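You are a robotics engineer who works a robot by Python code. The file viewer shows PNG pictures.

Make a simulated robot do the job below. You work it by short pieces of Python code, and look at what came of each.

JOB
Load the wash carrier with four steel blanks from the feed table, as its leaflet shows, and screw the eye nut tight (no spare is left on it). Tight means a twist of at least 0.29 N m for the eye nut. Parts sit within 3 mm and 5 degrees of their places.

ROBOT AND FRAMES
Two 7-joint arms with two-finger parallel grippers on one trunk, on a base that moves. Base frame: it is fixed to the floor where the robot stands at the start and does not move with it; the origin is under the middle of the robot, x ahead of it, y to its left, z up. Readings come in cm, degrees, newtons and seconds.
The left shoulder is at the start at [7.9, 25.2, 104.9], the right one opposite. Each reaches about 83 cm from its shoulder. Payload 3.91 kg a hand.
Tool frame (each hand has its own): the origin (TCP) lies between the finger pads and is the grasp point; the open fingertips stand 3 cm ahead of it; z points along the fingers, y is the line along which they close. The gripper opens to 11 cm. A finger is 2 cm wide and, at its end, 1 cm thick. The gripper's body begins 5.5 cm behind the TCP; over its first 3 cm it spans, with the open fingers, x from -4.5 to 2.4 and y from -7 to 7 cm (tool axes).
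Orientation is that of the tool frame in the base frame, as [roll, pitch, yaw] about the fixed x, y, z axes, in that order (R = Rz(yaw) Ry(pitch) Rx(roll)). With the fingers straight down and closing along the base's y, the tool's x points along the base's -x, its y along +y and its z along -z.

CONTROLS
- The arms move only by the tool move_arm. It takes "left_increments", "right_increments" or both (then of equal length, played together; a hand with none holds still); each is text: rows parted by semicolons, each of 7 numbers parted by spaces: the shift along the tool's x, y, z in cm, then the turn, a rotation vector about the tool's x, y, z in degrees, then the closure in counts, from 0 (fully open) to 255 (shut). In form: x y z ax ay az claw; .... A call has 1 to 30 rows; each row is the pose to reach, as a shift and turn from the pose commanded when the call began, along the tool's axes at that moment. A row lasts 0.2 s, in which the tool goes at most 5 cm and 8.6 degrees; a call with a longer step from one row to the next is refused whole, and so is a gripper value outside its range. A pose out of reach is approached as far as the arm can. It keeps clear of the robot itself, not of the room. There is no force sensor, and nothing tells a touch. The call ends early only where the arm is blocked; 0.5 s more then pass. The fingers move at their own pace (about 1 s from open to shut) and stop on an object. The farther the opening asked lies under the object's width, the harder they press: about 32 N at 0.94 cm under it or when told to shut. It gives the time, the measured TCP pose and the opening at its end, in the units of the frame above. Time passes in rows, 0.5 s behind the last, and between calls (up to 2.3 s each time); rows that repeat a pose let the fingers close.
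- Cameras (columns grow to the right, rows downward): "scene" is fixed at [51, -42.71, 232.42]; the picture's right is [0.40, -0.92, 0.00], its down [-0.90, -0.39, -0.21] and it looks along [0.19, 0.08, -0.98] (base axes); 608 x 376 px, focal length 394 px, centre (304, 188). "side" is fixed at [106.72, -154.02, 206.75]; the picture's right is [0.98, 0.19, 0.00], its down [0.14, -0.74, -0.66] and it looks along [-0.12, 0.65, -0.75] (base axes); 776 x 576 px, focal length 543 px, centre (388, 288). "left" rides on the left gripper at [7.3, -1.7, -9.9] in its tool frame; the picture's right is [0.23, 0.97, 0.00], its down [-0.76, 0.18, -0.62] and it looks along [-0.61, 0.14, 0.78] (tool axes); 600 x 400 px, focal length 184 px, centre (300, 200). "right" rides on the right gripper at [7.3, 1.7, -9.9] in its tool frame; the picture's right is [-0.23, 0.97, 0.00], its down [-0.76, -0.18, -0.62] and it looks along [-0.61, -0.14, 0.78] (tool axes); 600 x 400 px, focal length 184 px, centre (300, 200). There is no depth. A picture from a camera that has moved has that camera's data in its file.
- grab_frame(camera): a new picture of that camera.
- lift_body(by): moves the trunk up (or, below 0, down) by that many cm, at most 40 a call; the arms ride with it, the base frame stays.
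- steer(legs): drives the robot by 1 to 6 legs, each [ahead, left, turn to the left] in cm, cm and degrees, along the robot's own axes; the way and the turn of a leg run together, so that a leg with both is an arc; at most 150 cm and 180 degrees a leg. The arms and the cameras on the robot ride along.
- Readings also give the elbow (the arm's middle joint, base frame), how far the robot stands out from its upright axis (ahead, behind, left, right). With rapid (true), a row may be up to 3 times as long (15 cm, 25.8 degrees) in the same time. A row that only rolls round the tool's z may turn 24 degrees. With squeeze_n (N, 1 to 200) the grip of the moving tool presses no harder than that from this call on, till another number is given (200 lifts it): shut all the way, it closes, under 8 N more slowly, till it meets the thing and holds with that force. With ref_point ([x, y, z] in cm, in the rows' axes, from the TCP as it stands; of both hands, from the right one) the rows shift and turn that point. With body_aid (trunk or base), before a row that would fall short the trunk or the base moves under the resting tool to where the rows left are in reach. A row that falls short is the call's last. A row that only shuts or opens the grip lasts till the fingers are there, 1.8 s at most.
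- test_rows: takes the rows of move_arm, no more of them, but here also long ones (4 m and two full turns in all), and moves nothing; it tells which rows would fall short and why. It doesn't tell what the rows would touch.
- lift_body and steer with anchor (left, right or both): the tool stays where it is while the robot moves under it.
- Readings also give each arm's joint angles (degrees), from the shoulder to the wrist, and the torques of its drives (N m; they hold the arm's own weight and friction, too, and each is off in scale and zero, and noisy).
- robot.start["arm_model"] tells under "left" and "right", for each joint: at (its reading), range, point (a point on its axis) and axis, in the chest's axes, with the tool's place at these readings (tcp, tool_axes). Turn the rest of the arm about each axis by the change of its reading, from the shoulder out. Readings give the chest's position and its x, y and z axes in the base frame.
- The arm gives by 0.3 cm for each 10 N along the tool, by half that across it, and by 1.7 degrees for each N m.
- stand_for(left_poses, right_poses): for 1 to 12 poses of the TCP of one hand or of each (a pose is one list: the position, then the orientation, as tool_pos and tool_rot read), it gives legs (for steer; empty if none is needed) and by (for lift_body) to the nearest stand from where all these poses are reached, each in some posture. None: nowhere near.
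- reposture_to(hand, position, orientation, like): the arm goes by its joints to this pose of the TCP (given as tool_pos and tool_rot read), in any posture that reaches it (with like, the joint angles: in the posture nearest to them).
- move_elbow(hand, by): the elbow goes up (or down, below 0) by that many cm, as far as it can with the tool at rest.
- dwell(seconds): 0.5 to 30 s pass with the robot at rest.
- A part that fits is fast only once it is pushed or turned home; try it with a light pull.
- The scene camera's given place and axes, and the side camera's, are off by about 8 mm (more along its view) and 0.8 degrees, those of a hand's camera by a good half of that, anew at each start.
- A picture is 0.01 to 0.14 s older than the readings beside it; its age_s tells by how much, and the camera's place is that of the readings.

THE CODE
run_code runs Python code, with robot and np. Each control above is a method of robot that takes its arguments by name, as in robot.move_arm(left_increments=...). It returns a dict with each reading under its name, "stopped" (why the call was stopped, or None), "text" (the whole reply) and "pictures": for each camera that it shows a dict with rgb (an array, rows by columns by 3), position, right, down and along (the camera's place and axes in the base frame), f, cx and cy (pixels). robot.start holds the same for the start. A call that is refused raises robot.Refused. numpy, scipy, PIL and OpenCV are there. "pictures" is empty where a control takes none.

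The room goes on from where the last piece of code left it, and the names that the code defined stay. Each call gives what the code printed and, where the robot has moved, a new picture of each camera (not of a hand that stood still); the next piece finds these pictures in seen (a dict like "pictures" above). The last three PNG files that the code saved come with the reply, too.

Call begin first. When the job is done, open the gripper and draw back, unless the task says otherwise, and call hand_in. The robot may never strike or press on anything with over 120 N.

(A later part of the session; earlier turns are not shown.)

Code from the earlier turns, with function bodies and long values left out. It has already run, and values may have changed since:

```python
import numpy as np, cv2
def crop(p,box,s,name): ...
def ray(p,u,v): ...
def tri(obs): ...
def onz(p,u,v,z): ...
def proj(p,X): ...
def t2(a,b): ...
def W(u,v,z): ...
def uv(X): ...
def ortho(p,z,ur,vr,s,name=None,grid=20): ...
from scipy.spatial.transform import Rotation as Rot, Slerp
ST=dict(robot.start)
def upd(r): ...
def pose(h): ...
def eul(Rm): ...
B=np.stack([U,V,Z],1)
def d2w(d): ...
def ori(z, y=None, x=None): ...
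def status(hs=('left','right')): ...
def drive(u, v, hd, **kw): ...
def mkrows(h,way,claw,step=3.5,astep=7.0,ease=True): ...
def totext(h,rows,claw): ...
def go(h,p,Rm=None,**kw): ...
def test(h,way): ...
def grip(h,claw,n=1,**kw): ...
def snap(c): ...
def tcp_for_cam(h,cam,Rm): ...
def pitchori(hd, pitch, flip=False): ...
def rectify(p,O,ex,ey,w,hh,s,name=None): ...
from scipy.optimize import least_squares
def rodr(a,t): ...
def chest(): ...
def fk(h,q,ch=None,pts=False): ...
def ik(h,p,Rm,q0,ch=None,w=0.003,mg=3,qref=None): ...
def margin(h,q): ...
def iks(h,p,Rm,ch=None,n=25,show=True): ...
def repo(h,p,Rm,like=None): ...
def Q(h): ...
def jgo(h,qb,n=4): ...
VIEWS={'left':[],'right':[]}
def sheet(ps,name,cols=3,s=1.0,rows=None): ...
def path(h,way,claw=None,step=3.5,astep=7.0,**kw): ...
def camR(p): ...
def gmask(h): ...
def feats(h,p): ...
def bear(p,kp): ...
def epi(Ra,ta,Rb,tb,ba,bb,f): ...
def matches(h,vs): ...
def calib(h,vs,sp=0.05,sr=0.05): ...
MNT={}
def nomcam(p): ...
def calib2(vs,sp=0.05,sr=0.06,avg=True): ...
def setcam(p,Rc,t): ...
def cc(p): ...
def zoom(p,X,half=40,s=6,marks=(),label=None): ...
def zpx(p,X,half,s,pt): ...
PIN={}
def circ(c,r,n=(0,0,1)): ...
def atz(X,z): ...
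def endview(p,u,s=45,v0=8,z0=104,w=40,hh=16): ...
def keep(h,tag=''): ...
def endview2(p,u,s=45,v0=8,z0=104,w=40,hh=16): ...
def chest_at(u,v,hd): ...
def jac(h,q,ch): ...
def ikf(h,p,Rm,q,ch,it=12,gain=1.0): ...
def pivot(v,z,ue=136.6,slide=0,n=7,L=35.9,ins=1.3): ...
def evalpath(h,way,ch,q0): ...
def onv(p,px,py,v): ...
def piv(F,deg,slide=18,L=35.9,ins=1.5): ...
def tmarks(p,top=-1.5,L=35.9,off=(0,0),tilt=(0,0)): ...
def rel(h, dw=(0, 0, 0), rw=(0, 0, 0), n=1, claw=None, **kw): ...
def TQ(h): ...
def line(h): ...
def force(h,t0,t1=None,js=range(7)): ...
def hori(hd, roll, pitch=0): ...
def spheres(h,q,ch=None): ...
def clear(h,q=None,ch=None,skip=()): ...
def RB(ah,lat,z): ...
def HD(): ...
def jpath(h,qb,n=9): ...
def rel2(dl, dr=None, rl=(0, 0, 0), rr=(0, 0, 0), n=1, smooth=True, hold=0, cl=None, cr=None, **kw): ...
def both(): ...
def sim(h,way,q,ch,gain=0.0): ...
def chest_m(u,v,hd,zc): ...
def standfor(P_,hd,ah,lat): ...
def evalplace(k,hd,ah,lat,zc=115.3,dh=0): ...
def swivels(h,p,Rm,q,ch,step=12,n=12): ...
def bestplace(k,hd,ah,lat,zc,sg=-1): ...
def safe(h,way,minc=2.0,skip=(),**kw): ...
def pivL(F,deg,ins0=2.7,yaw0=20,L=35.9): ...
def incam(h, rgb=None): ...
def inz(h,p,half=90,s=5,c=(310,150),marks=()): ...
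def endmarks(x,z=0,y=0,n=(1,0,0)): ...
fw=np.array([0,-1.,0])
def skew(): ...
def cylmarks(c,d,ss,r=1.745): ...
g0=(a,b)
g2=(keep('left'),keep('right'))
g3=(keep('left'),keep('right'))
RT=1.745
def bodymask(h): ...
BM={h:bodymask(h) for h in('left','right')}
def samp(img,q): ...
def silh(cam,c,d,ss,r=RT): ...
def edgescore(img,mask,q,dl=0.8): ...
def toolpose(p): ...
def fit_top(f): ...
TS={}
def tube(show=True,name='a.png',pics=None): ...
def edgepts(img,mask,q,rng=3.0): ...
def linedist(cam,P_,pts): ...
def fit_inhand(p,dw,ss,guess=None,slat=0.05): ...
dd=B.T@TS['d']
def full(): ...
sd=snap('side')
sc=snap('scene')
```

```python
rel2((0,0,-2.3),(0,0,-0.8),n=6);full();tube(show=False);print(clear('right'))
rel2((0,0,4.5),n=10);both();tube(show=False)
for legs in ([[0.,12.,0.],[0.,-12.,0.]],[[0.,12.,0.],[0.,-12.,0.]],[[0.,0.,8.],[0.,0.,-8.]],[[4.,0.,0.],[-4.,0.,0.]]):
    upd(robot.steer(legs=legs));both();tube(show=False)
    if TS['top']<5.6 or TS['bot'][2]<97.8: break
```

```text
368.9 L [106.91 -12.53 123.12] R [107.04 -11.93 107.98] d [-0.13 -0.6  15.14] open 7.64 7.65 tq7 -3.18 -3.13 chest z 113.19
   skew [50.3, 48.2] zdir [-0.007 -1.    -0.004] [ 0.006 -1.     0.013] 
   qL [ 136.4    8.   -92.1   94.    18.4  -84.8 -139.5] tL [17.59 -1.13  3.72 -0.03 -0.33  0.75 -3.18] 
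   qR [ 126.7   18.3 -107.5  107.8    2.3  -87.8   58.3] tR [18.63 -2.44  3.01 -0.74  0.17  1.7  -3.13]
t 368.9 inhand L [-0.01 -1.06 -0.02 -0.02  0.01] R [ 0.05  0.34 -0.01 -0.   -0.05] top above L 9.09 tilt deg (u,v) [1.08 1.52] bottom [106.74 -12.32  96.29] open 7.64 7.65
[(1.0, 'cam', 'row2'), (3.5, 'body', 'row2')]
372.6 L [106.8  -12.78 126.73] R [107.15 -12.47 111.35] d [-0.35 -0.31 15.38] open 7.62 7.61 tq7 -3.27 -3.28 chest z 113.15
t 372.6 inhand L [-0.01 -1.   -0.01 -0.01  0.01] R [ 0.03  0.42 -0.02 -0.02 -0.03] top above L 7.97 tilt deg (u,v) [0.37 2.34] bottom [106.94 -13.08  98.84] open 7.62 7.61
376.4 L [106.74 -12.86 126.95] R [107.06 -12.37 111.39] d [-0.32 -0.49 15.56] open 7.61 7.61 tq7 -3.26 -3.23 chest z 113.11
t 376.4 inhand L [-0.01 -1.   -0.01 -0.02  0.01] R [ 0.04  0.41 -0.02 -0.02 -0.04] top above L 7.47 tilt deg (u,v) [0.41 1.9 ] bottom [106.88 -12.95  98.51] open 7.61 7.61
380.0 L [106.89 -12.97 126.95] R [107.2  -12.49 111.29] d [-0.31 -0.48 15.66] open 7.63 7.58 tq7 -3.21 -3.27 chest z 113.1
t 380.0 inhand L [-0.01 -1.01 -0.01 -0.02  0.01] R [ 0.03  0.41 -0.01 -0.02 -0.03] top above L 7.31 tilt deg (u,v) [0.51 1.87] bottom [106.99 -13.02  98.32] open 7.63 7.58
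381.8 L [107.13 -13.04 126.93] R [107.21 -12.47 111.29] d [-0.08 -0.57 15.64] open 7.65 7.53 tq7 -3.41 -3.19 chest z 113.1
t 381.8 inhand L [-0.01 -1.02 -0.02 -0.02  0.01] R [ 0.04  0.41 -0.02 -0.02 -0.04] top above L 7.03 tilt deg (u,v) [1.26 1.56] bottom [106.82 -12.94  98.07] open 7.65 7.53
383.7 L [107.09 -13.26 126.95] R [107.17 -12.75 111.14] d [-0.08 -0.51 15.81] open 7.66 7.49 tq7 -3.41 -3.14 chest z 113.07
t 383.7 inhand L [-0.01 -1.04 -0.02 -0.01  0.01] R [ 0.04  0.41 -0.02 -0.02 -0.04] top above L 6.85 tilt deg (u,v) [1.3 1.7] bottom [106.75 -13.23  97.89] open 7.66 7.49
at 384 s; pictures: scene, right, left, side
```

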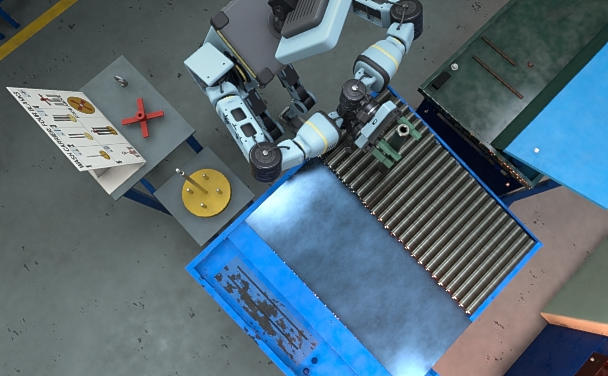

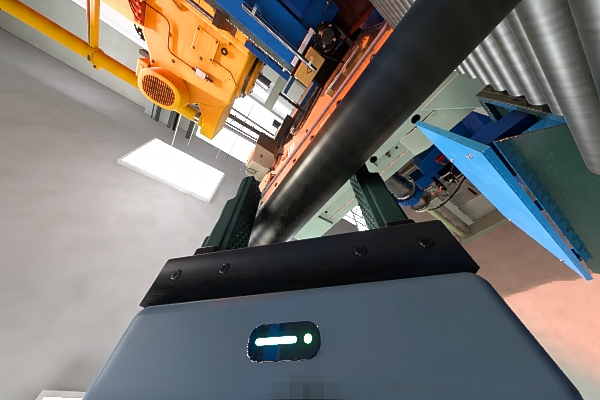

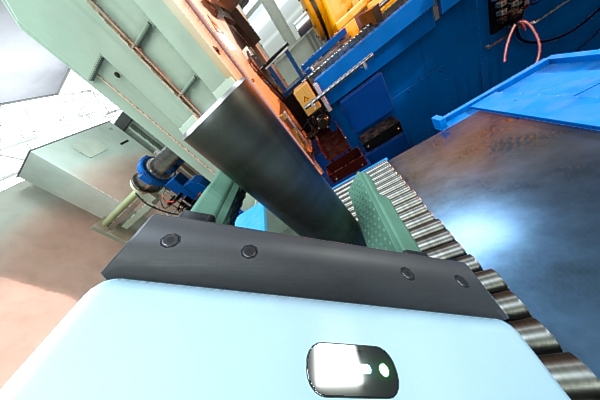

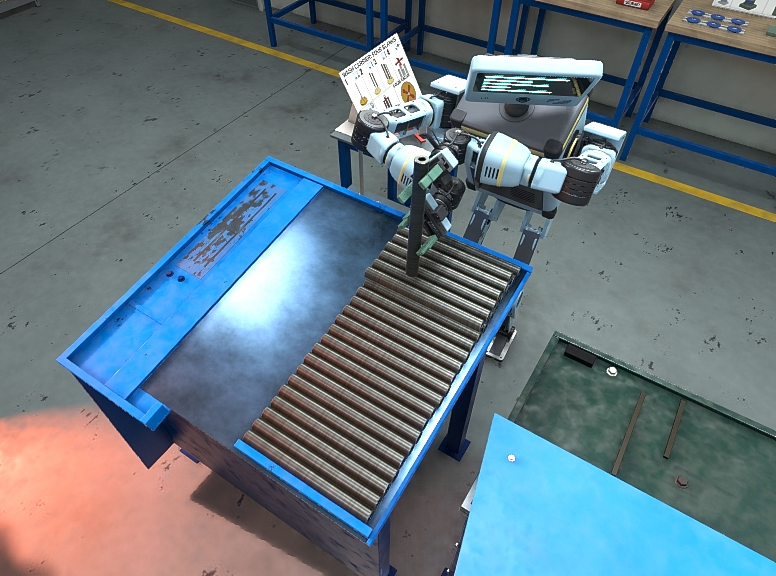

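```python
rel2((0,0.5,-1.9),(0,0.8,-1.9),n=5);both();tube(show=False)
QL0,QR0=Q('left'),Q('right');ZC=ST['chest position'][2]
x,y,h=ST['robot x, y, heading'];c_,s_=np.cos(np.radians(h)),np.sin(np.radians(h));dd=TS['bot'][:2]-[x,y];print('ahead,lat',c_*dd[0]+s_*dd[1],-s_*dd[0]+c_*dd[1])
def chest_m(u,v,hd,zc=None): return chest_at(u,v,hd)
def evalplace(P_,hd,ah,lat,qL,qR,zs=(12,6,0),zb=57.6,sk=53):
    u,v=standfor(P_,hd,ah,lat);ch=chest_at(u,v,hd);out=[]
    for h,q,z0,ro in(('left',qL,zb+28,-sk),('right',qR,zb+13,180+sk)):
        qs=sim(h,[(W(P_[0],P_[1],z0+dz),hori(hd,ro)) for dz in zs],q,ch)
        cl=min(clear(h,q,ch,skip=('low',))[0] for q,e in qs);out.append((cl,round(min(margin(h,q) for q,e in qs)),round(float(max(e for q,e in qs)),1)))
    return out,(round(u,1),round(v,1))
SWL=swivels('left',*fk('left',QL0),QL0,chest(),step=15,n=6);SWR=swivels('right',*fk('right',QR0),QR0,chest(),step=15,n=6)
el=lambda h,q: round(float(fk(h,q,pts=True)[2][3][2]))
for k,hds in(('C',(5,12,18)),('D',(0,7))):
    for hd in hds:
        print(k,hd)
        for i in range(0,max(len(SWL),len(SWR)),2):
            ql,qr=SWL[min(i,len(SWL)-1)],SWR[min(i,len(SWR)-1)];o,s=evalplace(uv(PIN[k]),hd,63,-3,ql,qr);print('   L',el('left',ql),o[0],'   R',el('right',qr),o[1])
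print(el('left',QL0),el('right',QR0))
```

```text
385.6 L [107.11 -12.21 125.47] R [107.42 -11.84 109.65] d [-0.31 -0.37 15.82] open 7.67 7.46 tq7 -3.41 -3.02 chest z 113.66
t 385.6 inhand L [-0.01 -1.09 -0.01 -0.02  0.01] R [ 0.03  0.41 -0.01 -0.02 -0.03] top above L 6.63 tilt deg (u,v) [0.73 2.32] bottom [107.07 -12.46  96.22] open 7.67 7.46
ahead,lat 62.676372155085296 -3.5953877582538674
C 5
   L 134 ((-0.9, 'fore', 'leaf0'), 3, 0.0)    R 132 ((4.0, 'body', 'upper'), 0, 1.6)
   L 128 ((-2.6, 'fore', 'leaf0'), 19, 0.0)    R 127 ((4.4, 'body', 'upper'), 0, 0.2)
   L 121 ((-2.4, 'fore', 'leaf0'), 25, 0.0)    R 119 ((4.5, 'body', 'upper'), 15, 0.0)
   L 113 ((-1.6, 'fore', 'leaf0'), 28, 0.0)    R 112 ((3.3, 'upper', 'feed'), 23, 0.0)
   L 113 ((-1.6, 'fore', 'leaf0'), 28, 0.0)    R 104 ((4.5, 'body', 'upper'), 26, 0.0)
   L 113 ((-1.6, 'fore', 'leaf0'), 28, 0.0)    R 96 ((4.5, 'body', 'upper'), 25, 0.0)
C 12
   L 134 ((1.7, 'fore', 'leaf0'), 3, 0.0)    R 132 ((4.9, 'body', 'upper'), 0, 1.6)
   L 128 ((-0.0, 'fore', 'leaf0'), 19, 0.0)    R 127 ((5.4, 'body', 'upper'), 0, 0.2)
   L 121 ((-0.3, 'fore', 'leaf0'), 25, 0.0)    R 119 ((2.2, 'upper', 'feed'), 15, 0.0)
   L 113 ((1.2, 'fore', 'leaf0'), 28, 0.0)    R 112 ((-0.1, 'upper', 'feed'), 23, 0.0)
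   L 113 ((1.2, 'fore', 'leaf0'), 28, 0.0)    R 104 ((1.8, 'upper', 'feed'), 26, 0.0)
   L 113 ((1.2, 'fore', 'leaf0'), 28, 0.0)    R 96 ((5.2, 'fore', 'feed'), 25, 0.0)
C 18
   L 134 ((4.1, 'fore', 'leaf0'), 3, 0.0)    R 132 ((3.7, 'upper', 'feed'), 0, 1.6)
   L 128 ((2.3, 'fore', 'leaf0'), 19, 0.0)    R 127 ((3.6, 'upper', 'feed'), 0, 0.2)
   L 121 ((1.8, 'fore', 'leaf0'), 25, 0.0)    R 119 ((-0.5, 'upper', 'feed'), 15, 0.0)
   L 113 ((3.2, 'fore', 'leaf0'), 28, 0.0)    R 112 ((-2.4, 'fore', 'feed'), 23, 0.0)
   L 113 ((3.2, 'fore', 'leaf0'), 28, 0.0)    R 104 ((-1.8, 'upper', 'feed'), 26, 0.0)
   L 113 ((3.2, 'fore', 'leaf0'), 28, 0.0)    R 96 ((1.7, 'fore', 'feed'), 25, 0.0)
D 0
   L 134 ((2.0, 'upper', 'leaf0'), 3, 0.0)    R 132 ((6.2, 'fore', 'feed'), 0, 1.6)
   L 128 ((-1.8, 'upper', 'leaf0'), 19, 0.0)    R 127 ((5.6, 'fore', 'feed'), 0, 0.2)
   L 121 ((-3.0, 'fore', 'leaf0'), 25, 0.0)    R 119 ((3.5, 'fore', 'feed'), 15, 0.0)
   L 113 ((-1.2, 'fore', 'leaf0'), 28, 0.0)    R 112 ((3.5, 'fore', 'feed'), 23, 0.0)
   L 113 ((-1.2, 'fore', 'leaf0'), 28, 0.0)    R 104 ((5.2, 'fore', 'feed'), 26, 0.0)
   L 113 ((-1.2, 'fore', 'leaf0'), 28, 0.0)    R 96 ((7.8, 'fore', 'feed'), 25, 0.0)
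D 7
   L 134 ((5.1, 'upper', 'leaf0'), 3, 0.0)    R 132 ((3.2, 'fore', 'feed'), 0, 1.6)
   L 128 ((1.6, 'upper', 'leaf0'), 19, 0.0)    R 127 ((2.6, 'fore', 'feed'), 0, 0.2)
   L 121 ((0.5, 'fore', 'leaf0'), 25, 0.0)    R 119 ((0.5, 'fore', 'feed'), 15, 0.0)
   L 113 ((2.1, 'fore', 'leaf0'), 28, 0.0)    R 112 ((0.4, 'fore', 'feed'), 23, 0.0)
   L 113 ((2.1, 'fore', 'leaf0'), 28, 0.0)    R 104 ((2.2, 'fore', 'feed'), 26, 0.0)
   L 113 ((2.1, 'fore', 'leaf0'), 28, 0.0)    R 96 ((4.6, 'fore', 'feed'), 25, 0.0)
124 116
at 386 s; pictures: scene, right, left, side
```

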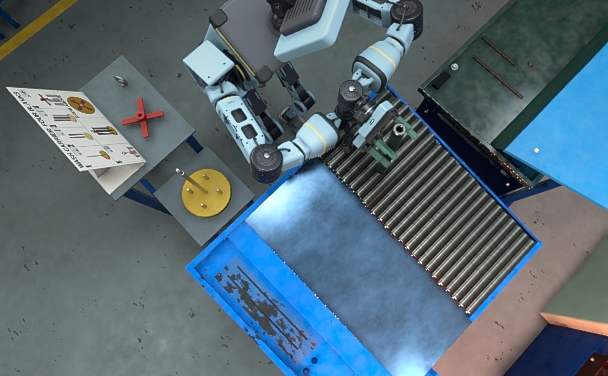

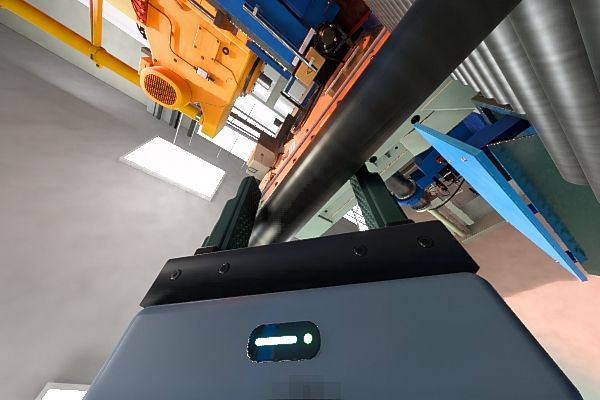

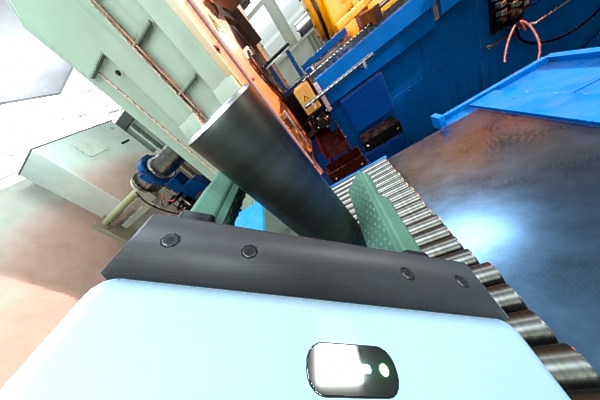

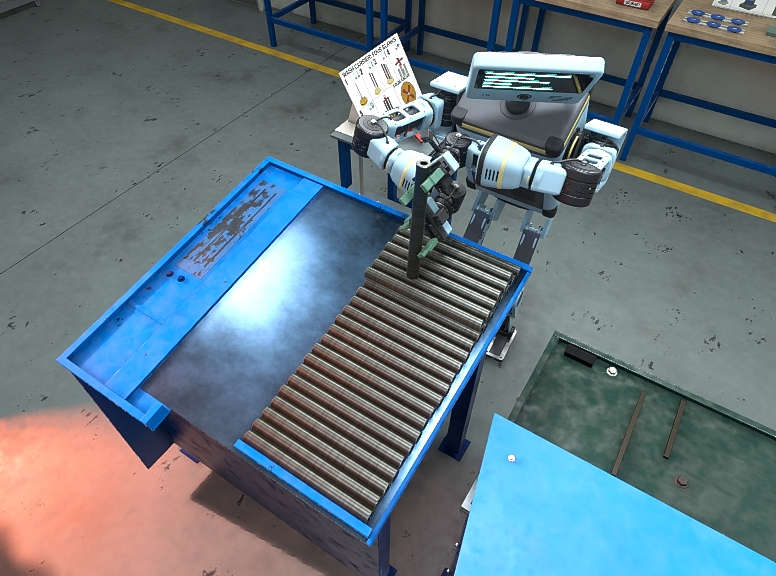

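```python
def chest_z(u,v,hd,zc):
    ah=np.interp(zc,[106,112,115.9,124.2],[6.38,5.1,4.2,0.3]);pt=np.interp(zc,[106,115.3,124.2],[33,26,13])
    Rz=Rot.from_euler('z',hd-22,degrees=True).as_matrix()
    return W(u,v,0)+Rz@np.array([ah,0,zc]),Rz@Rot.from_euler('y',pt,degrees=True).as_matrix()
def bestplace(k,hd,ah,lat,zc,sk=53,dh=0,allq=False):
    P_=uv(PIN[k]);u,v=standfor(P_,hd+dh,ah,lat);ch=chest_z(u,v,hd+dh,zc);out=[]
    for h,q,z0,ro in(('left',QL0,57.6+28,-sk),('right',QR0,57.6+13,180+sk)):
        Rm=hori(hd,ro);best=(-99,)
        q=sim(h,[(W(P_[0],P_[1],z0),Rm)],q,ch)[0][0]
        for qq in swivels(h,W(P_[0],P_[1],z0),Rm,q,ch,step=14,n=8):
            q2,e=sim(h,[(W(P_[0],P_[1],z0+8),Rm)],qq,ch)[0]
            mg=min(margin(h,qq),margin(h,q2))
            if mg<9 or e>0.3: continue
            c=min(clear(h,qq,ch,skip=('rod','low'))[0],clear(h,q2,ch,skip=('rod','low'))[0])
            if c[0]>best[0]: best=(c[0],c[1:],round(mg),q2.round().astype(int).tolist(),round(float(fk(h,q2,ch,True)[2][3][2])))
        out.append(best)
    return out
for k,hds in(('C',(8,16)),('D',(2,9))):
    rr=[]
    for hd in hds:
        for ah,lat in((63,-3),(66,-3),(64,-9),(67,-9),(63,4)):
            o=bestplace(k,hd,ah,lat,113);rr.append((min(o[0][0],o[1][0]),hd,ah,lat,o))
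    rr.sort(key=lambda r:-r[0])
    for r in rr: print(k,r)
print(ST['chest axes'])
```

```text
C (6.1, 16, 63, -3, [(6.3, ('fore', 'upper'), 10, [66, 1, -58, 88, -47, -64, -162], 87), (6.1, ('body', 'upper'), 25, [59, 7, -63, 74, -63, -55, 44], 84)])
C (6.1, 16, 66, -3, [(7.6, ('fore', 'upper'), 11, [68, -2, -55, 81, -48, -59, -161], 88), (6.1, ('body', 'upper'), 21, [67, 7, -71, 66, -58, -56, 51], 87)])
C (6.1, 16, 64, -9, [(7.2, ('fore', 'upper'), 12, [67, -11, -55, 74, -54, -60, -160], 88), (6.1, ('body', 'upper'), 33, [60, 16, -63, 78, -60, -53, 47], 85)])
C (6.1, 16, 67, -9, [(8.1, ('fore', 'upper'), 13, [80, -8, -69, 67, -42, -65, -148], 93), (6.1, ('body', 'upper'), 30, [68, 15, -71, 71, -56, -54, 53], 88)])
C (6.1, 16, 63, 4, [(6.5, ('fore', 'upper'), 11, [66, 12, -58, 97, -42, -64, -161], 87), (6.1, ('body', 'upper'), 10, [59, -5, -60, 62, -70, -54, 45], 85)])
C (4.9, 8, 66, -3, [(5.0, ('fore', 'upper'), 17, [74, 2, -64, 81, -42, -64, -155], 90), (4.9, ('body', 'upper'), 12, [100, 0, -132, 66, -13, -78, 83], 100)])
C (4.9, 8, 64, -9, [(4.9, ('fore', 'upper'), 12, [67, -11, -55, 74, -54, -60, -160], 88), (4.9, ('body', 'upper'), 11, [103, 10, -134, 78, -17, -83, 85], 101)])
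C (4.9, 8, 67, -9, [(5.7, ('fore', 'upper'), 11, [74, -10, -60, 67, -49, -61, -154], 91), (4.9, ('body', 'upper'), 11, [102, 8, -133, 71, -17, -77, 86], 101)])
C (4.4, 8, 63, 4, [(4.4, ('fore', 'upper'), 17, [73, 16, -67, 97, -38, -69, -155], 90), (4.9, ('body', 'upper'), 12, [76, -1, -90, 62, -45, -70, 56], 90)])
C (4.2, 8, 63, -3, [(4.2, ('fore', 'upper'), 16, [73, 4, -67, 88, -42, -69, -156], 89), (4.9, ('body', 'upper'), 26, [78, 11, -94, 74, -43, -71, 58], 91)])
D (10.3, 9, 67, -9, [(11.4, ('fore', 'upper'), 11, [74, -10, -60, 67, -49, -61, -154], 91), (10.3, ('fore', 'feed'), 20, [47, -3, -26, 71, -85, -26, 37], 82)])
D (9.8, 9, 64, -9, [(10.1, ('fore', 'upper'), 12, [67, -11, -55, 74, -54, -60, -160], 88), (9.8, ('fore', 'feed'), 24, [44, 1, -31, 78, -79, -30, 34], 81)])
D (9.7, 9, 66, -3, [(10.7, ('fore', 'upper'), 11, [68, -2, -55, 81, -48, -59, -161], 88), (9.7, ('fore', 'feed'), 13, [48, -10, -28, 66, -92, -29, 40], 82)])
D (9.0, 9, 63, -3, [(9.0, ('fore', 'upper'), 10, [66, 1, -58, 88, -47, -64, -162], 87), (9.2, ('fore', 'feed'), 16, [44, -7, -32, 74, -86, -33, 36], 81)])
D (8.7, 2, 67, -9, [(8.7, ('fore', 'upper'), 11, [74, -10, -60, 67, -49, -61, -154], 91), (13.3, ('body', 'upper'), 20, [47, -3, -26, 71, -85, -26, 37], 82)])
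D (7.7, 2, 66, -3, [(7.7, ('fore', 'upper'), 11, [68, -2, -55, 81, -48, -59, -161], 88), (12.7, ('fore', 'feed'), 13, [48, -10, -28, 66, -92, -29, 40], 82)])
D (7.3, 2, 64, -9, [(7.3, ('fore', 'upper'), 12, [67, -11, -55, 74, -54, -60, -160], 88), (12.9, ('fore', 'feed'), 24, [44, 1, -31, 78, -79, -30, 34], 81)])
D (6.3, 2, 63, 4, [(6.3, ('fore', 'upper'), 11, [66, 12, -58, 97, -42, -64, -161], 87), (9.0, ('fore', 'feed'), 10, [59, -5, -60, 62, -70, -54, 45], 85)])
D (6.1, 2, 63, -3, [(6.1, ('fore', 'upper'), 10, [66, 1, -58, 88, -47, -64, -162], 87), (12.2, ('fore', 'feed'), 16, [44, -7, -32, 74, -86, -33, 36], 81)])
D (5.9, 9, 63, 4, [(9.3, ('fore', 'upper'), 11, [66, 12, -58, 97, -42, -64, -161], 87), (5.9, ('fore', 'feed'), 10, [59, -5, -60, 62, -70, -54, 45], 85)])
[[-0.3258, -0.8242, -0.4632], [0.93, -0.3675, -0.0001], [-0.1701, -0.4308, 0.8863]]
at 386 s; pictures: none, as the robot has not moved
```

```python
rel2((-0.15,-0.9,-0.8),(0,-0.2,-0.5),n=4);tube(show=False)
rel2((0,0,0),rl=fw*5,rr=-fw*5,n=5);full()
rel2((0,0,-2.0),(0,0,-1.5),n=6);both();tube(show=False);print(clear('right'))
rel2((0,0,1.0),n=5);both();tube(show=False)
rel2((0,0,4.3),n=14);full();tube()
```

```text
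t 386.7 inhand L [-0.01 -1.48 -0.01 -0.01  0.01] R [ 0.04  0.41 -0.02 -0.02 -0.04] top above L 7.15 tilt deg (u,v) [1.25 1.45] bottom [106.76 -12.41  96.22] open 7.63 7.46
388.1 L [106.97 -13.01 124.72] R [107.   -11.99 109.59] d [-0.03 -1.02 15.13] open 8.1 7.93 tq7 -4.64 -4.25 chest z 113.72
   skew [52.0, 50.5] zdir [-0.002 -1.    -0.   ] [ 0.014 -1.    -0.004] 
   qL [ 137.4    7.7  -92.4   92.2   19.5  -83.5 -141.5] tL [17.44  0.68  2.32 -1.91 -0.55 -0.17 -4.64] 
   qR [ 125.6   19.5 -104.3  108.5    3.2  -87.3   53. ] tR [23.01 -1.48  4.22 -0.21 -0.77 -0.88 -4.25]
391.9 L [107.04 -13.06 122.58] R [106.98 -11.79 108.51] d [ 0.06 -1.27 14.07] open 7.62 8.07 tq7 -3.4 -3.55 chest z 113.56
t 391.9 inhand L [-0.   -1.78 -0.02 -0.02  0.  ] R [ 0.04  0.4  -0.01 -0.01 -0.05] top above L 9.67 tilt deg (u,v) [2.05 1.88] bottom [106.41 -12.3   96.33] open 7.62 8.07
[(1.7, 'cam', 'row2'), (3.7, 'body', 'row2')]
393.2 L [106.89 -13.5  123.23] R [106.89 -12.06 108.55] d [ 0.   -1.44 14.68] open 7.65 8.07 tq7 -3.52 -3.67 chest z 113.15
t 393.2 inhand L [ 0.   -1.88 -0.02 -0.02 -0.  ] R [ 0.03  0.4  -0.01 -0.02 -0.04] top above L 9.07 tilt deg (u,v) [1.83 1.54] bottom [106.4  -12.47  96.36] open 7.65 8.07
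397.8 L [106.74 -13.69 127.43] R [107.05 -11.98 112.45] d [-0.31 -1.71 14.98] open 7.61 8.22 tq7 -3.29 -3.91 chest z 113.74
   skew [49.4, 51.6] zdir [ 0.005 -1.    -0.004] [ 0.007 -1.    -0.015] 
   qL [ 138.3    6.8  -89.5   88.9   21.2  -82.6 -142.7] tL [24.17 -3.06  7.35  0.43 -1.83  1.29 -3.29] 
   qR [125.5  20.4 -98.8 109.    5.6 -87.5  46.4] tR [33.97 -2.79 11.1  -1.25 -3.21  0.94 -3.91]
t 397.8 inhand L [ 0.   -1.91 -0.01 -0.03 -0.  ] R [ 0.03  0.41 -0.01 -0.03 -0.03] top above L 7.73 tilt deg (u,v) [0.68 0.56] bottom [106.76 -12.2   99.26] open 7.61 8.22
at 398 s; pictures: scene, right, left, side, a.png
```

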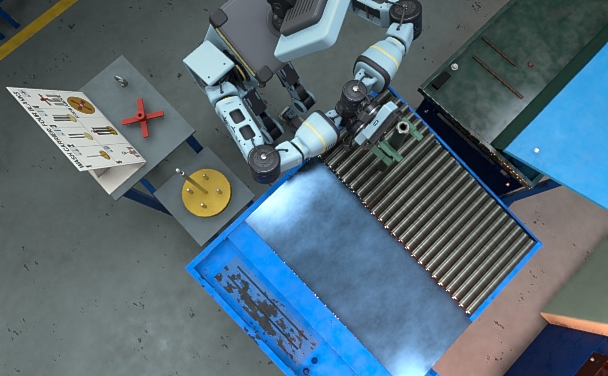

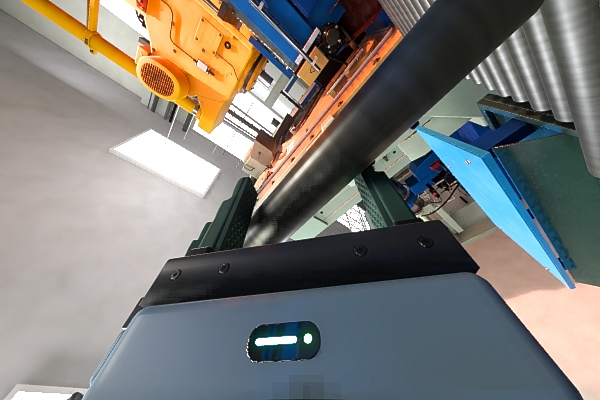

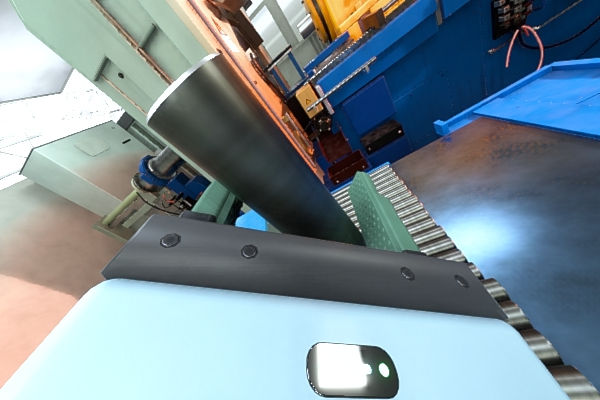

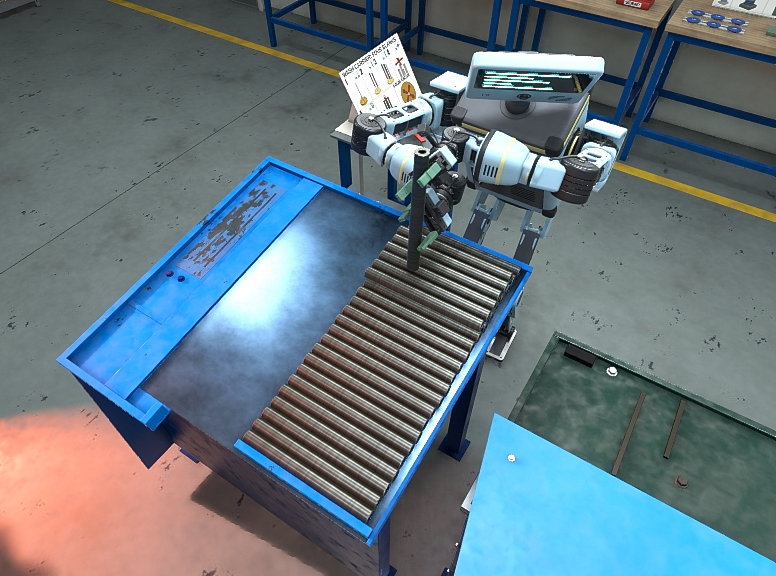

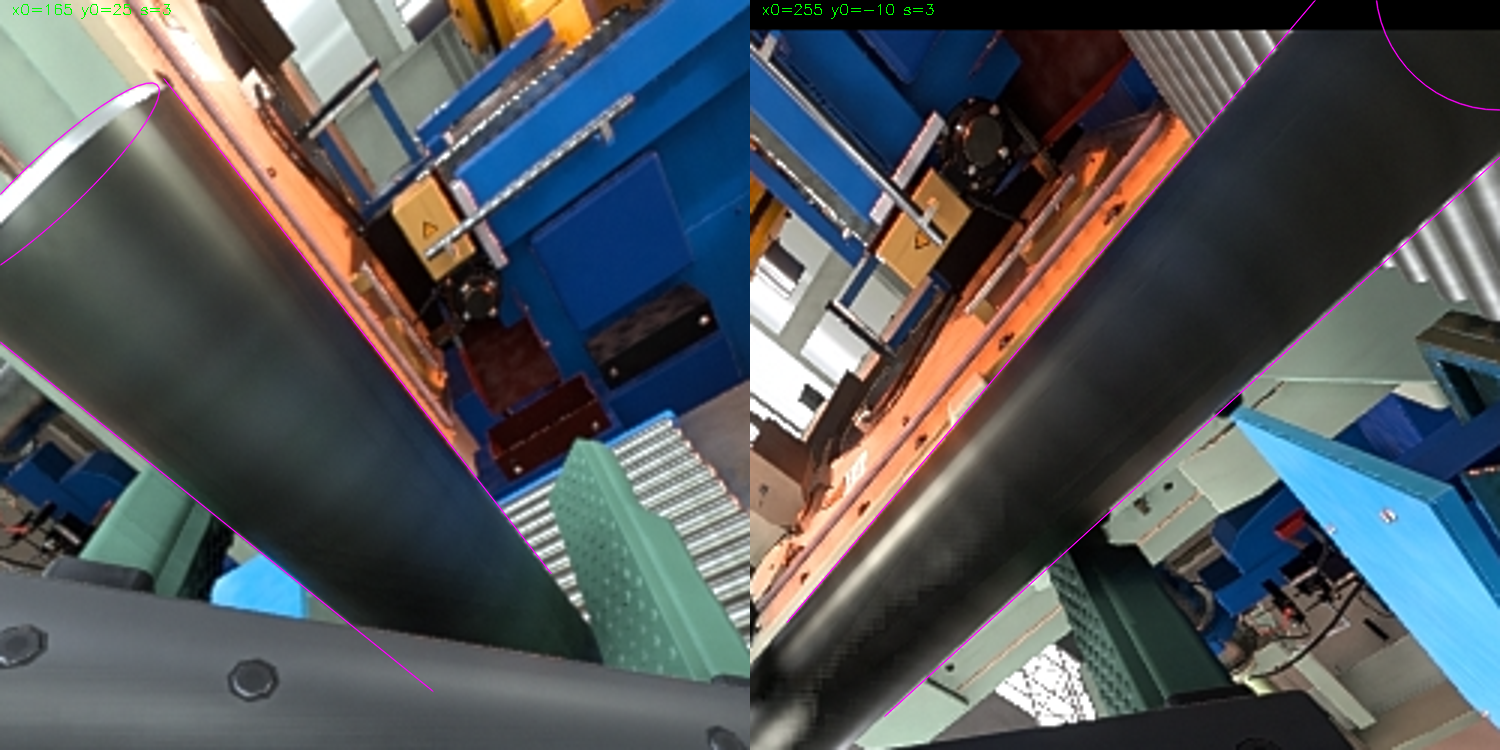

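```python
rel2((0,0,-3.3),n=6);both();tube(show=False)
rel2((0,1.2,-1.0),(0,0,-1.0),rl=-fw*10,rr=fw*10,n=8);both();tube(show=False);print(skew())
def slide_to(zl,zr,dvl=0,dvr=0):
    # slide along the standing tube while a small twist wiggle frees the edges
    pl,pr=uv(pose('left')[0]),uv(pose('right')[0]);f_=B.T@pose('left')[1][:,2]
    rel2((0,0,zl-pl[2]),(0,0,zr-pr[2]),rl=-f_*3,rr=f_*3,n=5);rel2((0,0,0),rl=f_*3,rr=-f_*3,n=4)
slide_to(122.7,108.0);full();tube(show=False)
```

```text
399.7 L [106.95 -13.39 124.46] R [107.01 -11.99 109.78] d [-0.06 -1.4  14.68] open 7.61 8.14 tq7 -3.38 -3.57 chest z 114.34
t 399.7 inhand L [-0.   -1.9  -0.02 -0.02  0.  ] R [ 0.03  0.4  -0.02 -0.02 -0.04] top above L 7.63 tilt deg (u,v) [1.74 1.66] bottom [106.44 -12.45  96.17] open 7.61 8.14
402.0 L [107.05 -11.96 123.68] R [107.03 -11.57 109.23] d [ 0.02 -0.39 14.45] open 6.38 6.75 tq7 -2.14 -2.44 chest z 114.46
t 402.0 inhand L [-0.02 -1.92 -0.02 -0.01  0.01] R [ 0.03  0.26 -0.02 -0.01 -0.03] top above L 8.35 tilt deg (u,v) [1.77 5.26] bottom [106.49 -12.67  96.02] open 6.38 6.75
[41.4, 44.1]
405.4 L [107.09 -11.97 122.8 ] R [107.1  -11.55 108.11] d [-1.000e-02 -4.200e-01  1.469e+01] open 6.25 6.7 tq7 -2.67 -2.74 chest z 114.43
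   skew [40.4, 43.9] zdir [-0.009 -1.     0.001] [ 0.017 -1.     0.008] 
   qL [ 130.2    8.6  -89.2   96.    13.4  -86.8 -131.7] tL [16.8  -0.91  4.17 -0.93 -0.08 -0.07 -2.67] 
   qR [115.5  20.6 -98.1 108.3  -4.8 -87.6  54. ] tR [20.17 -1.52  5.08 -2.07 -0.25  0.57 -2.74]
t 405.4 inhand L [-0.02 -1.94 -0.02 -0.02  0.01] R [ 0.04  0.27 -0.02 -0.02 -0.03] top above L 9.41 tilt deg (u,v) [1.54 5.34] bottom [106.69 -12.62  96.21] open 6.25 6.7
at 405 s; pictures: scene, right, left, side
```

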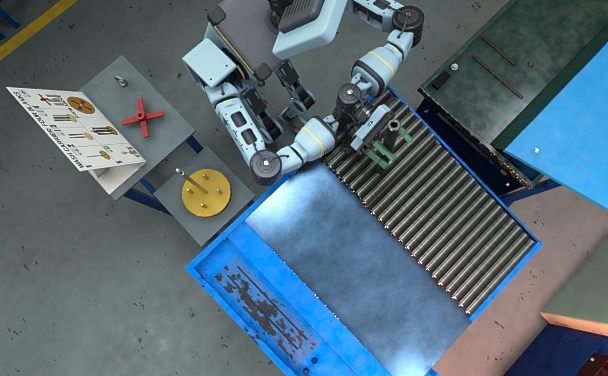

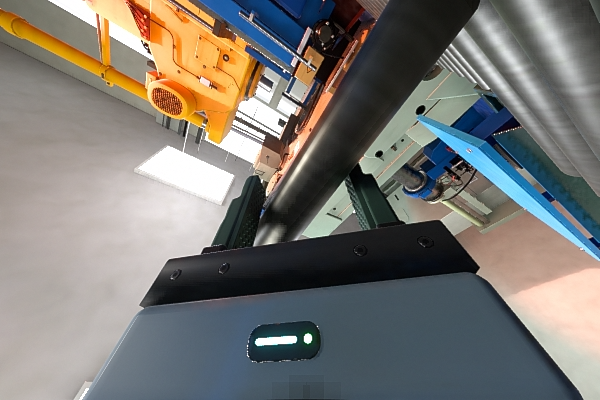

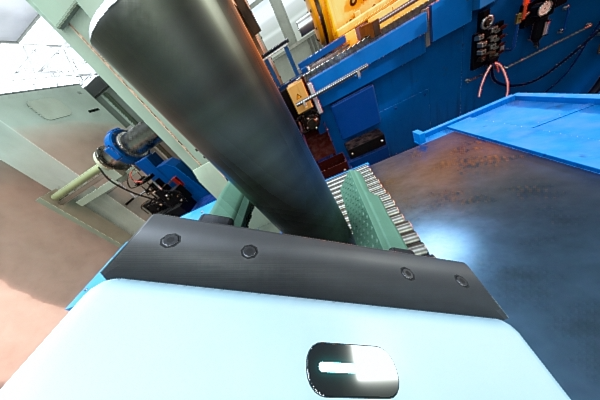

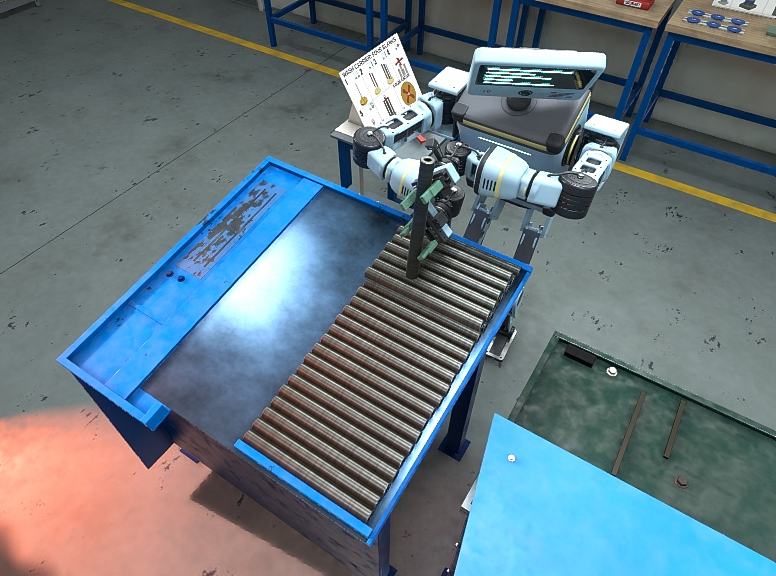

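```python
from scipy.optimize import brentq
def beta(w): return brentq(lambda b:3.49/np.cos(np.radians(b))+2*np.tan(np.radians(b))-w,0,70) if w>3.49 else 0
def cmp():
    for h,p in(('left',TS['a']),('right',TS['b'])):
        R_=camR(p)@MNT[h][1].T;t=p['position']-R_@MNT[h][0];f,Rf=fk(h,Q(h))
        print(h,'tool',uv(p['tp']),'cam',uv(t),'fk',uv(f),'skew tool/cam/fk',[round(float(np.degrees(np.arcsin(abs(M[2,1])))),1) for M in(p['tR'],R_,Rf)],'beta',round(beta(ST[h+'_opening']),1))
cmp()
rel2((0,-2.4,0),(0,-1.0,0),n=6);both();tube(show=False);cmp()
rel2((0,0,0),rl=fw*4,rr=-fw*0.5,n=3);both();tube(show=False);cmp()
```

```text
left tool [107.09 -11.97 122.8 ] cam [107.72 -12.21 122.71] fk [106.92 -12.07 122.71] skew tool/cam/fk [40.4, 39.9, 40.3] beta 40.1
right tool [107.1  -11.55 108.11] cam [106.82 -10.97 107.56] fk [106.89 -11.67 108.16] skew tool/cam/fk [43.9, 44.2, 43.8] beta 43.4
407.9 L [107.11 -14.26 122.85] R [107.12 -12.49 108.23] d [-1.000e-02 -1.770e+00  1.462e+01] open 6.3 6.74 tq7 -2.44 -2.64 chest z 114.32
t 407.9 inhand L [-0.02 -2.11 -0.02 -0.03  0.01] R [ 0.04  0.4  -0.01 -0.02 -0.04] top above L 9.43 tilt deg (u,v) [1.61 1.25] bottom [106.66 -12.87  96.29] open 6.3 6.74
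left tool [107.11 -14.26 122.85] cam [107.74 -14.54 122.71] fk [107.06 -14.18 122.86] skew tool/cam/fk [40.9, 40.4, 40.8] beta 40.5
right tool [107.12 -12.49 108.23] cam [106.76 -11.93 107.68] fk [107.11 -12.54 108.13] skew tool/cam/fk [43.9, 44.2, 43.8] beta 43.7
409.2 L [107.09 -14.14 122.55] R [107.12 -12.51 108.21] d [-0.03 -1.63 14.34] open 6.66 6.77 tq7 -3.15 -2.77 chest z 114.54
t 409.2 inhand L [-0.02 -2.12 -0.01 -0.01  0.02] R [ 0.03  0.41 -0.02 -0.02 -0.03] top above L 9.65 tilt deg (u,v) [1.47 1.9 ] bottom [106.72 -13.04  96.23] open 6.66 6.77
left tool [107.09 -14.14 122.55] cam [107.75 -14.42 122.5 ] fk [107.   -14.16 122.64] skew tool/cam/fk [43.2, 42.8, 43.2] beta 43.2
right tool [107.12 -12.51 108.21] cam [106.85 -11.98 107.62] fk [107.07 -12.49 108.05] skew tool/cam/fk [44.1, 44.5, 44.1] beta 43.9
at 409 s; pictures: scene, right, left, side
```

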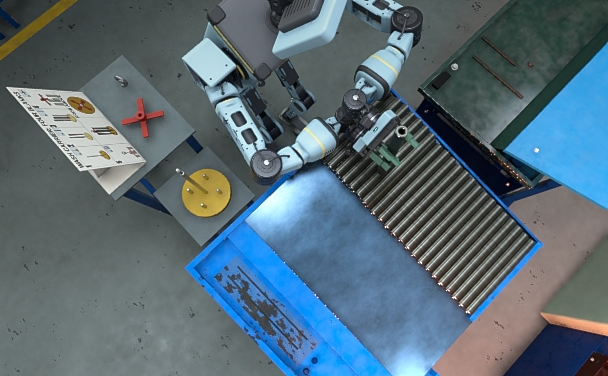

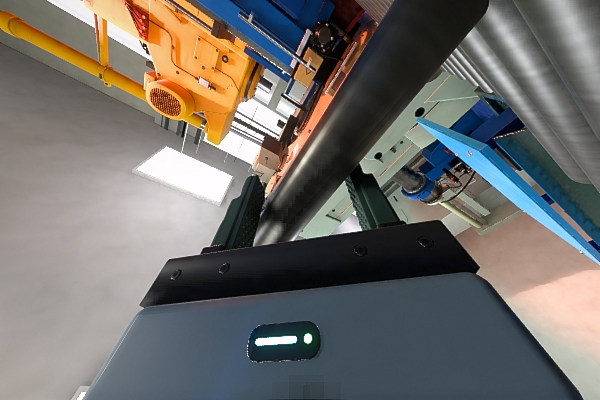

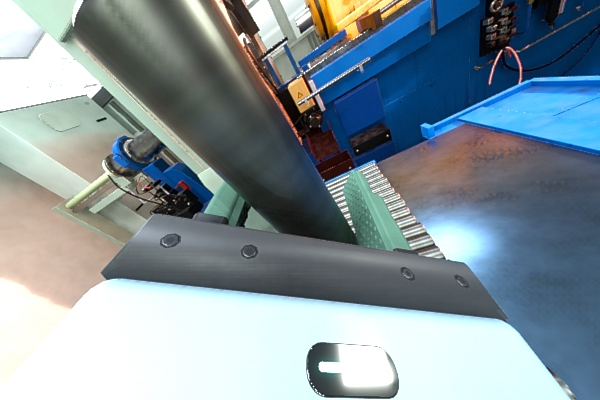

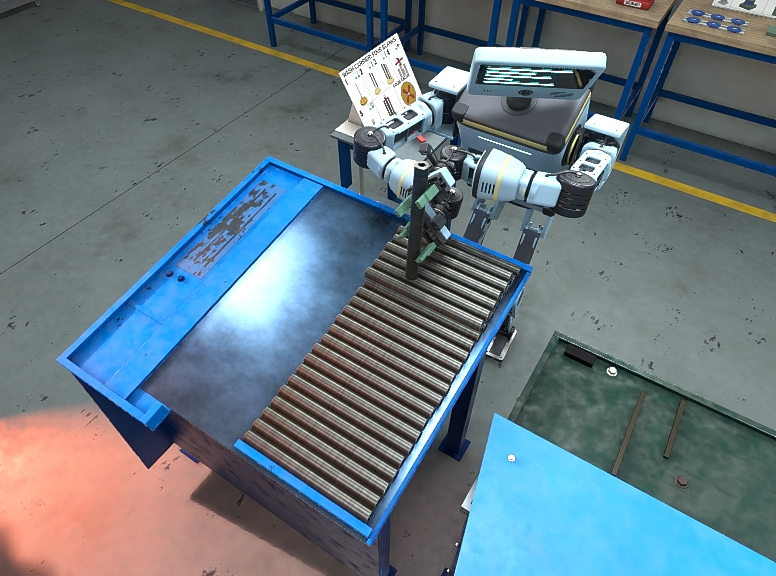

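```python
np.set_printoptions(suppress=True,linewidth=200)
for h in('left','right'):
    last=None
    for i,p in enumerate(VIEWS[h]):
        o=p['tR'].T@(p['position']-p['tp'])-MNT[h][0];rv=Rot.from_matrix(camR(p)@(p['tR']@MNT[h][1]).T).as_rotvec(degrees=True)
        key=(np.round(p['tR']*3).tolist(),round(p['open']))
        if key!=last: print(h,i,'tool frame',o.round(2),'uvz',(B.T@p['tR']@o).round(2),'rot uvz',(B.T@rv).round(2),'z',(B.T@p['tR'][:,2]).round(1),'x',(B.T@p['tR'][:,0]).round(1),'open',p['open'])
        last=key
```

```text
left 0 tool frame [ 0.07 -0.03  0.1 ] uvz [ 0.05  0.03 -0.11] rot uvz [-0.04  0.   -0.02] z [-0.2  0.  -1. ] x [ 1.   0.  -0.2] open 10.98
left 1 tool frame [ 0.07 -0.08  0.1 ] uvz [ 0.1   0.03 -0.1 ] rot uvz [-0.03  0.06  0.  ] z [-0.  0. -1.] x [ 0.9 -0.5 -0. ] open 10.98
left 2 tool frame [-0.16  0.05  0.01] uvz [-0.1  -0.14  0.01] rot uvz [ 0.08 -0.13 -0.04] z [-0.1 -0.  -1. ] x [ 0.8  0.6 -0.1] open 10.98
left 3 tool frame [-0.16 -0.07 -0.09] uvz [-0.12  0.09  0.13] rot uvz [-0.1   0.09 -0.07] z [-0.3  0.  -1. ] x [ 1.  -0.2 -0.3] open 10.98
left 4 tool frame [-0.01  0.05 -0.07] uvz [ 0.   -0.05  0.07] rot uvz [-0.12 -0.1  -0.02] z [-0.2 -0.  -1. ] x [ 1.   0.  -0.2] open 10.98
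left 7 tool frame [ 0.04 -0.01 -0.08] uvz [ 0.06 -0.01  0.06] rot uvz [ 0.09 -0.11  0.13] z [-0.3  0.1 -0.9] x [ 0.9 -0.4 -0.3] open 10.98
left 8 tool frame [0.05 0.02 0.06] uvz [ 0.03 -0.   -0.07] rot uvz [-0.11 -0.11  0.06] z [-0.3 -0.1 -0.9] x [ 0.8  0.4 -0.3] open 10.98
left 9 tool frame [-0.04  0.05 -0.06] uvz [-0.02 -0.05  0.07] rot uvz [ 0.11 -0.   -0.05] z [-0.3 -0.  -0.9] x [ 0.9 -0.  -0.3] open 10.98
left 10 tool frame [ 0.15 -0.01 -0.03] uvz [ 0.15 -0.01 -0.02] rot uvz [ 0.04  0.02 -0.01] z [-0.3  0.1 -0.9] x [ 0.9 -0.2 -0.3] open 10.98
left 11 tool frame [-0.02  0.07  0.03] uvz [-0.06 -0.05 -0.03] rot uvz [ 0.07  0.07 -0.08] z [-0.1  0.1 -1. ] x [ 0.9 -0.5 -0.2] open 10.98
left 12 tool frame [ 0.03 -0.05 -0.13] uvz [ 0.07 -0.03  0.12] rot uvz [ 0.04 -0.05 -0.1 ] z [-0.1  0.2 -1. ] x [ 0.4 -0.9 -0.2] open 10.98
left 13 tool frame [-0.06  0.1   0.11] uvz [-0.05 -0.13 -0.09] rot uvz [-0.01  0.1   0.04] z [-0.2 -0.1 -1. ] x [ 0.9  0.3 -0.3] open 10.98
left 14 tool frame [ 0.04 -0.05 -0.01] uvz [0.01 0.06 0.01] rot uvz [-0.05 -0.   -0.01] z [-0.1 -0.  -1. ] x [ 0.8  0.6 -0.1] open 10.98
left 15 tool frame [-0.16 -0.1  -0.12] uvz [-0.12  0.09  0.17] rot uvz [-0.03 -0.09  0.11] z [-0.3 -0.  -1. ] x [ 0.9  0.1 -0.3] open 10.98
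left 17 tool frame [-0.07  0.02  0.06] uvz [-0.03 -0.06 -0.05] rot uvz [-0.04 -0.   -0.04] z [-0. -0. -1.] x [ 0.6  0.8 -0. ] open 10.98
left 18 tool frame [-0.01 -0.07  0.21] uvz [-0.07 -0.03 -0.21] rot uvz [-0.28  0.08 -0.08] z [-0.  -0.1 -1. ] x [ 0.   1.  -0.1] open 10.98
left 19 tool frame [ 0.05 -0.11 -0.02] uvz [-0.11  0.05  0.01] rot uvz [-0.01  0.07  0.06] z [-0.  -0.2 -1. ] x [ 0.   1.  -0.2] open 10.98
left 20 tool frame [-0.08 -0.07  0.17] uvz [-0.17 -0.07 -0.08] rot uvz [0.09 0.01 0.06] z [-1. -0. -0.] x [-0.  0.  1.] open 10.98
left 23 tool frame [-0.09 -0.01 -0.02] uvz [ 0.02 -0.01 -0.09] rot uvz [0.05 0.06 0.01] z [-1.  0.  0.] x [ 0. -0.  1.] open 6.23
left 24 tool frame [-0.1  -0.15  0.08] uvz [-0.07 -0.15 -0.1 ] rot uvz [ 0.06 -0.01 -0.07] z [-1. -0. -0.] x [-0. -0.  1.] open 3.54
left 25 tool frame [ 0.04 -0.18  0.1 ] uvz [-0.1  -0.18  0.01] rot uvz [-0.04 -0.05 -0.13] z [-1.  -0.  -0.3] x [-0.3 -0.   1. ] open 0.01
left 26 tool frame [ 0.05 -0.14 -0.06] uvz [ 0.06 -0.14  0.05] rot uvz [ 0.05 -0.04 -0.08] z [-1.  0.  0.] x [-0. -0.  1.] open 6.29
left 27 tool frame [-0.23 -0.03  0.04] uvz [-0.04 -0.03 -0.23] rot uvz [ 0.03 -0.02 -0.02] z [-1. -0. -0.] x [-0.  0.  1.] open 3.51
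left 33 tool frame [-0.04 -0.15  0.02] uvz [ 0.04 -0.15 -0.02] rot uvz [0.05 0.03 0.  ] z [-0. -0. -1.] x [-1. -0.  0.] open 3.52
left 35 tool frame [-0.08 -0.25 -0.01] uvz [ 0.08 -0.25  0.01] rot uvz [ 0.2  -0.06  0.13] z [-0. -0. -1.] x [-1. -0.  0.] open 3.49
left 47 tool frame [ 0.05  0.03 -0.17] uvz [-0.01  0.07  0.17] rot uvz [-0.01 -0.19 -0.  ] z [ 0.  -0.1 -1. ] x [-0.5  0.9 -0.1] open 6.22
left 48 tool frame [ 0.02 -0.12 -0.06] uvz [ 0.04  0.05 -0.12] rot uvz [0.05 0.05 0.16] z [-0.3 -0.9  0. ] x [ 0.9 -0.3 -0. ] open 6.72
left 49 tool frame [ 0.04 -0.01  0.15] uvz [-0.02 -0.15 -0.01] rot uvz [-0.09  0.15  0.03] z [-0.3 -0.9  0. ] x [ 0.9 -0.3  0. ] open 3.52
left 50 tool frame [ 0.02 -0.14  0.18] uvz [ 0.01 -0.18 -0.14] rot uvz [-0.06  0.05  0.05] z [-0.2 -1.  -0.1] x [ 0.9 -0.2  0.3] open 3.52
left 51 tool frame [0.13 0.06 0.05] uvz [ 0.08 -0.05  0.12] rot uvz [-0.05  0.05 -0.06] z [-0. -1.  0.] x [0.8 0.  0.6] open 3.49
left 52 tool frame [0.13 0.03 0.07] uvz [ 0.04 -0.07  0.12] rot uvz [0.03 0.01 0.03] z [ 0. -1.  0.] x [0.5 0.  0.9] open 3.49
left 53 tool frame [-0.02  0.    0.2 ] uvz [-0.   -0.2  -0.02] rot uvz [ 0.03 -0.09 -0.05] z [-0. -1. -0.] x [-0. -0.  1.] open 3.49
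left 55 tool frame [-0.13 -0.18  0.1 ] uvz [ 0.21 -0.1   0.05] rot uvz [ 0.11 -0.01 -0.21] z [-0. -1.  0.] x [-0.7  0.   0.7] open 7.48
left 56 tool frame [-0.07 -0.07  0.05] uvz [ 0.1  -0.05  0.01] rot uvz [ 0.   -0.07 -0.06] z [-0. -1. -0.] x [-0.8  0.   0.7] open 7.63
left 80 tool frame [ 0.04  0.03 -0.08] uvz [-0.05  0.08  0.01] rot uvz [ 0.09 -0.08 -0.02] z [-0. -1.  0.] x [-0.7  0.   0.8] open 6.38
left 83 tool frame [-0.05 -0.04  0.1 ] uvz [ 0.06 -0.1  -0.01] rot uvz [ 0.05 -0.04  0.07] z [-0. -1. -0.] x [-0.7 -0.   0.7] open 6.66
right 0 tool frame [ 0.06 -0.15  0.01] uvz [ 0.05  0.15 -0.04] rot uvz [-0.07  0.01 -0.01] z [-0.5  0.  -0.9] x [ 0.9  0.  -0.5] open 11.0
right 1 tool frame [ 0.04  0.03 -0.03] uvz [ 0.04 -0.03  0.02] rot uvz [ 0.01 -0.03  0.04] z [-0.3 -0.  -1. ] x [ 1.  -0.  -0.3] open 11.0
right 2 tool frame [ 0.06  0.01 -0.03] uvz [ 0.06 -0.01  0.03] rot uvz [-0.18  0.11 -0.06] z [-0.  0. -1.] x [ 1. -0. -0.] open 11.0
right 3 tool frame [-0.03 -0.1   0.08] uvz [-0.1   0.05 -0.07] rot uvz [-0.01 -0.05  0.15] z [-0.2 -0.2 -1. ] x [ 0.8  0.6 -0.3] open 11.0
right 5 tool frame [-0.06 -0.01 -0.03] uvz [-0.06 -0.    0.03] rot uvz [ 0.27 -0.12 -0.06] z [-0.1 -0.  -1. ] x [ 1.   0.3 -0.1] open 11.0
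right 6 tool frame [-0.04  0.13  0.07] uvz [-0.12 -0.09 -0.07] rot uvz [-0.02 -0.15  0.02] z [-0.1  0.1 -1. ] x [ 0.9 -0.5 -0.2] open 11.0
right 7 tool frame [0.06 0.13 0.01] uvz [-0.09 -0.12 -0.02] rot uvz [0.13 0.1  0.03] z [-0.1  0.1 -1. ] x [ 0.5 -0.9 -0.2] open 11.0
right 8 tool frame [ 0.   -0.24 -0.1 ] uvz [ 0.24 -0.01  0.1 ] rot uvz [ 0.09 -0.07 -0.08] z [-0.   0.1 -1. ] x [-0.  -1.  -0.1] open 11.0
right 9 tool frame [-0.1   0.02 -0.02] uvz [-0.08 -0.    0.06] rot uvz [ 0.09 -0.09 -0.07] z [-0.5  0.1 -0.9] x [ 0.9 -0.2 -0.5] open 11.0
right 11 tool frame [-0.02  0.12  0.11] uvz [ 0.12  0.03 -0.11] rot uvz [-0.1  -0.02 -0.08] z [ 0.1 -0.2 -1. ] x [-0.5  0.9 -0.2] open 11.0
right 12 tool frame [ 0.14  0.   -0.1 ] uvz [-0.08  0.13  0.08] rot uvz [ 0.06 -0.01  0.05] z [ 0.1 -0.1 -1. ] x [-0.5  0.8 -0.2] open 11.0
right 13 tool frame [-0.02 -0.02 -0.01] uvz [-0.02  0.02  0.01] rot uvz [ 0.03 -0.02 -0.02] z [ 0. -0. -1.] x [1. 0. 0.] open 0.0
right 15 tool frame [0.21 0.07 0.13] uvz [ 0.13  0.15 -0.17] rot uvz [-0.18  0.15  0.03] z [-0.1 -0.2 -1. ] x [ 0.3  0.9 -0.2] open 0.0
right 16 tool frame [-0.06 -0.09 -0.16] uvz [-0.09  0.16  0.06] rot uvz [ 0.   -0.03 -0.06] z [-0. -1.  0.] x [-0. -0. -1.] open 8.43
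right 17 tool frame [-0.    0.09 -0.12] uvz [ 0.06  0.12 -0.07] rot uvz [-0.08 -0.06 -0.1 ] z [ 0. -1.  0.] x [-0.7 -0.  -0.7] open 7.3
right 21 tool frame [-0.03  0.   -0.06] uvz [0.02 0.06 0.02] rot uvz [-0.06  0.01  0.04] z [ 0. -1. -0.] x [-0.8  0.  -0.6] open 8.29
right 35 tool frame [-0.03 -0.02 -0.18] uvz [0.01 0.18 0.03] rot uvz [-0.07  0.06 -0.12] z [ 0. -1. -0.] x [-0.7 -0.  -0.7] open 7.49
right 38 tool frame [ 0.14  0.12 -0.05] uvz [-0.03  0.05 -0.18] rot uvz [ 0.   -0.   -0.01] z [ 0. -1.  0.] x [-0.8 -0.  -0.6] open 8.07
right 42 tool frame [ 0.13 -0.   -0.31] uvz [-0.1   0.31 -0.09] rot uvz [0.01 0.22 0.02] z [ 0. -1.  0.] x [-0.7 -0.  -0.7] open 6.75
at 409 s; pictures: none, as the robot has not moved
```

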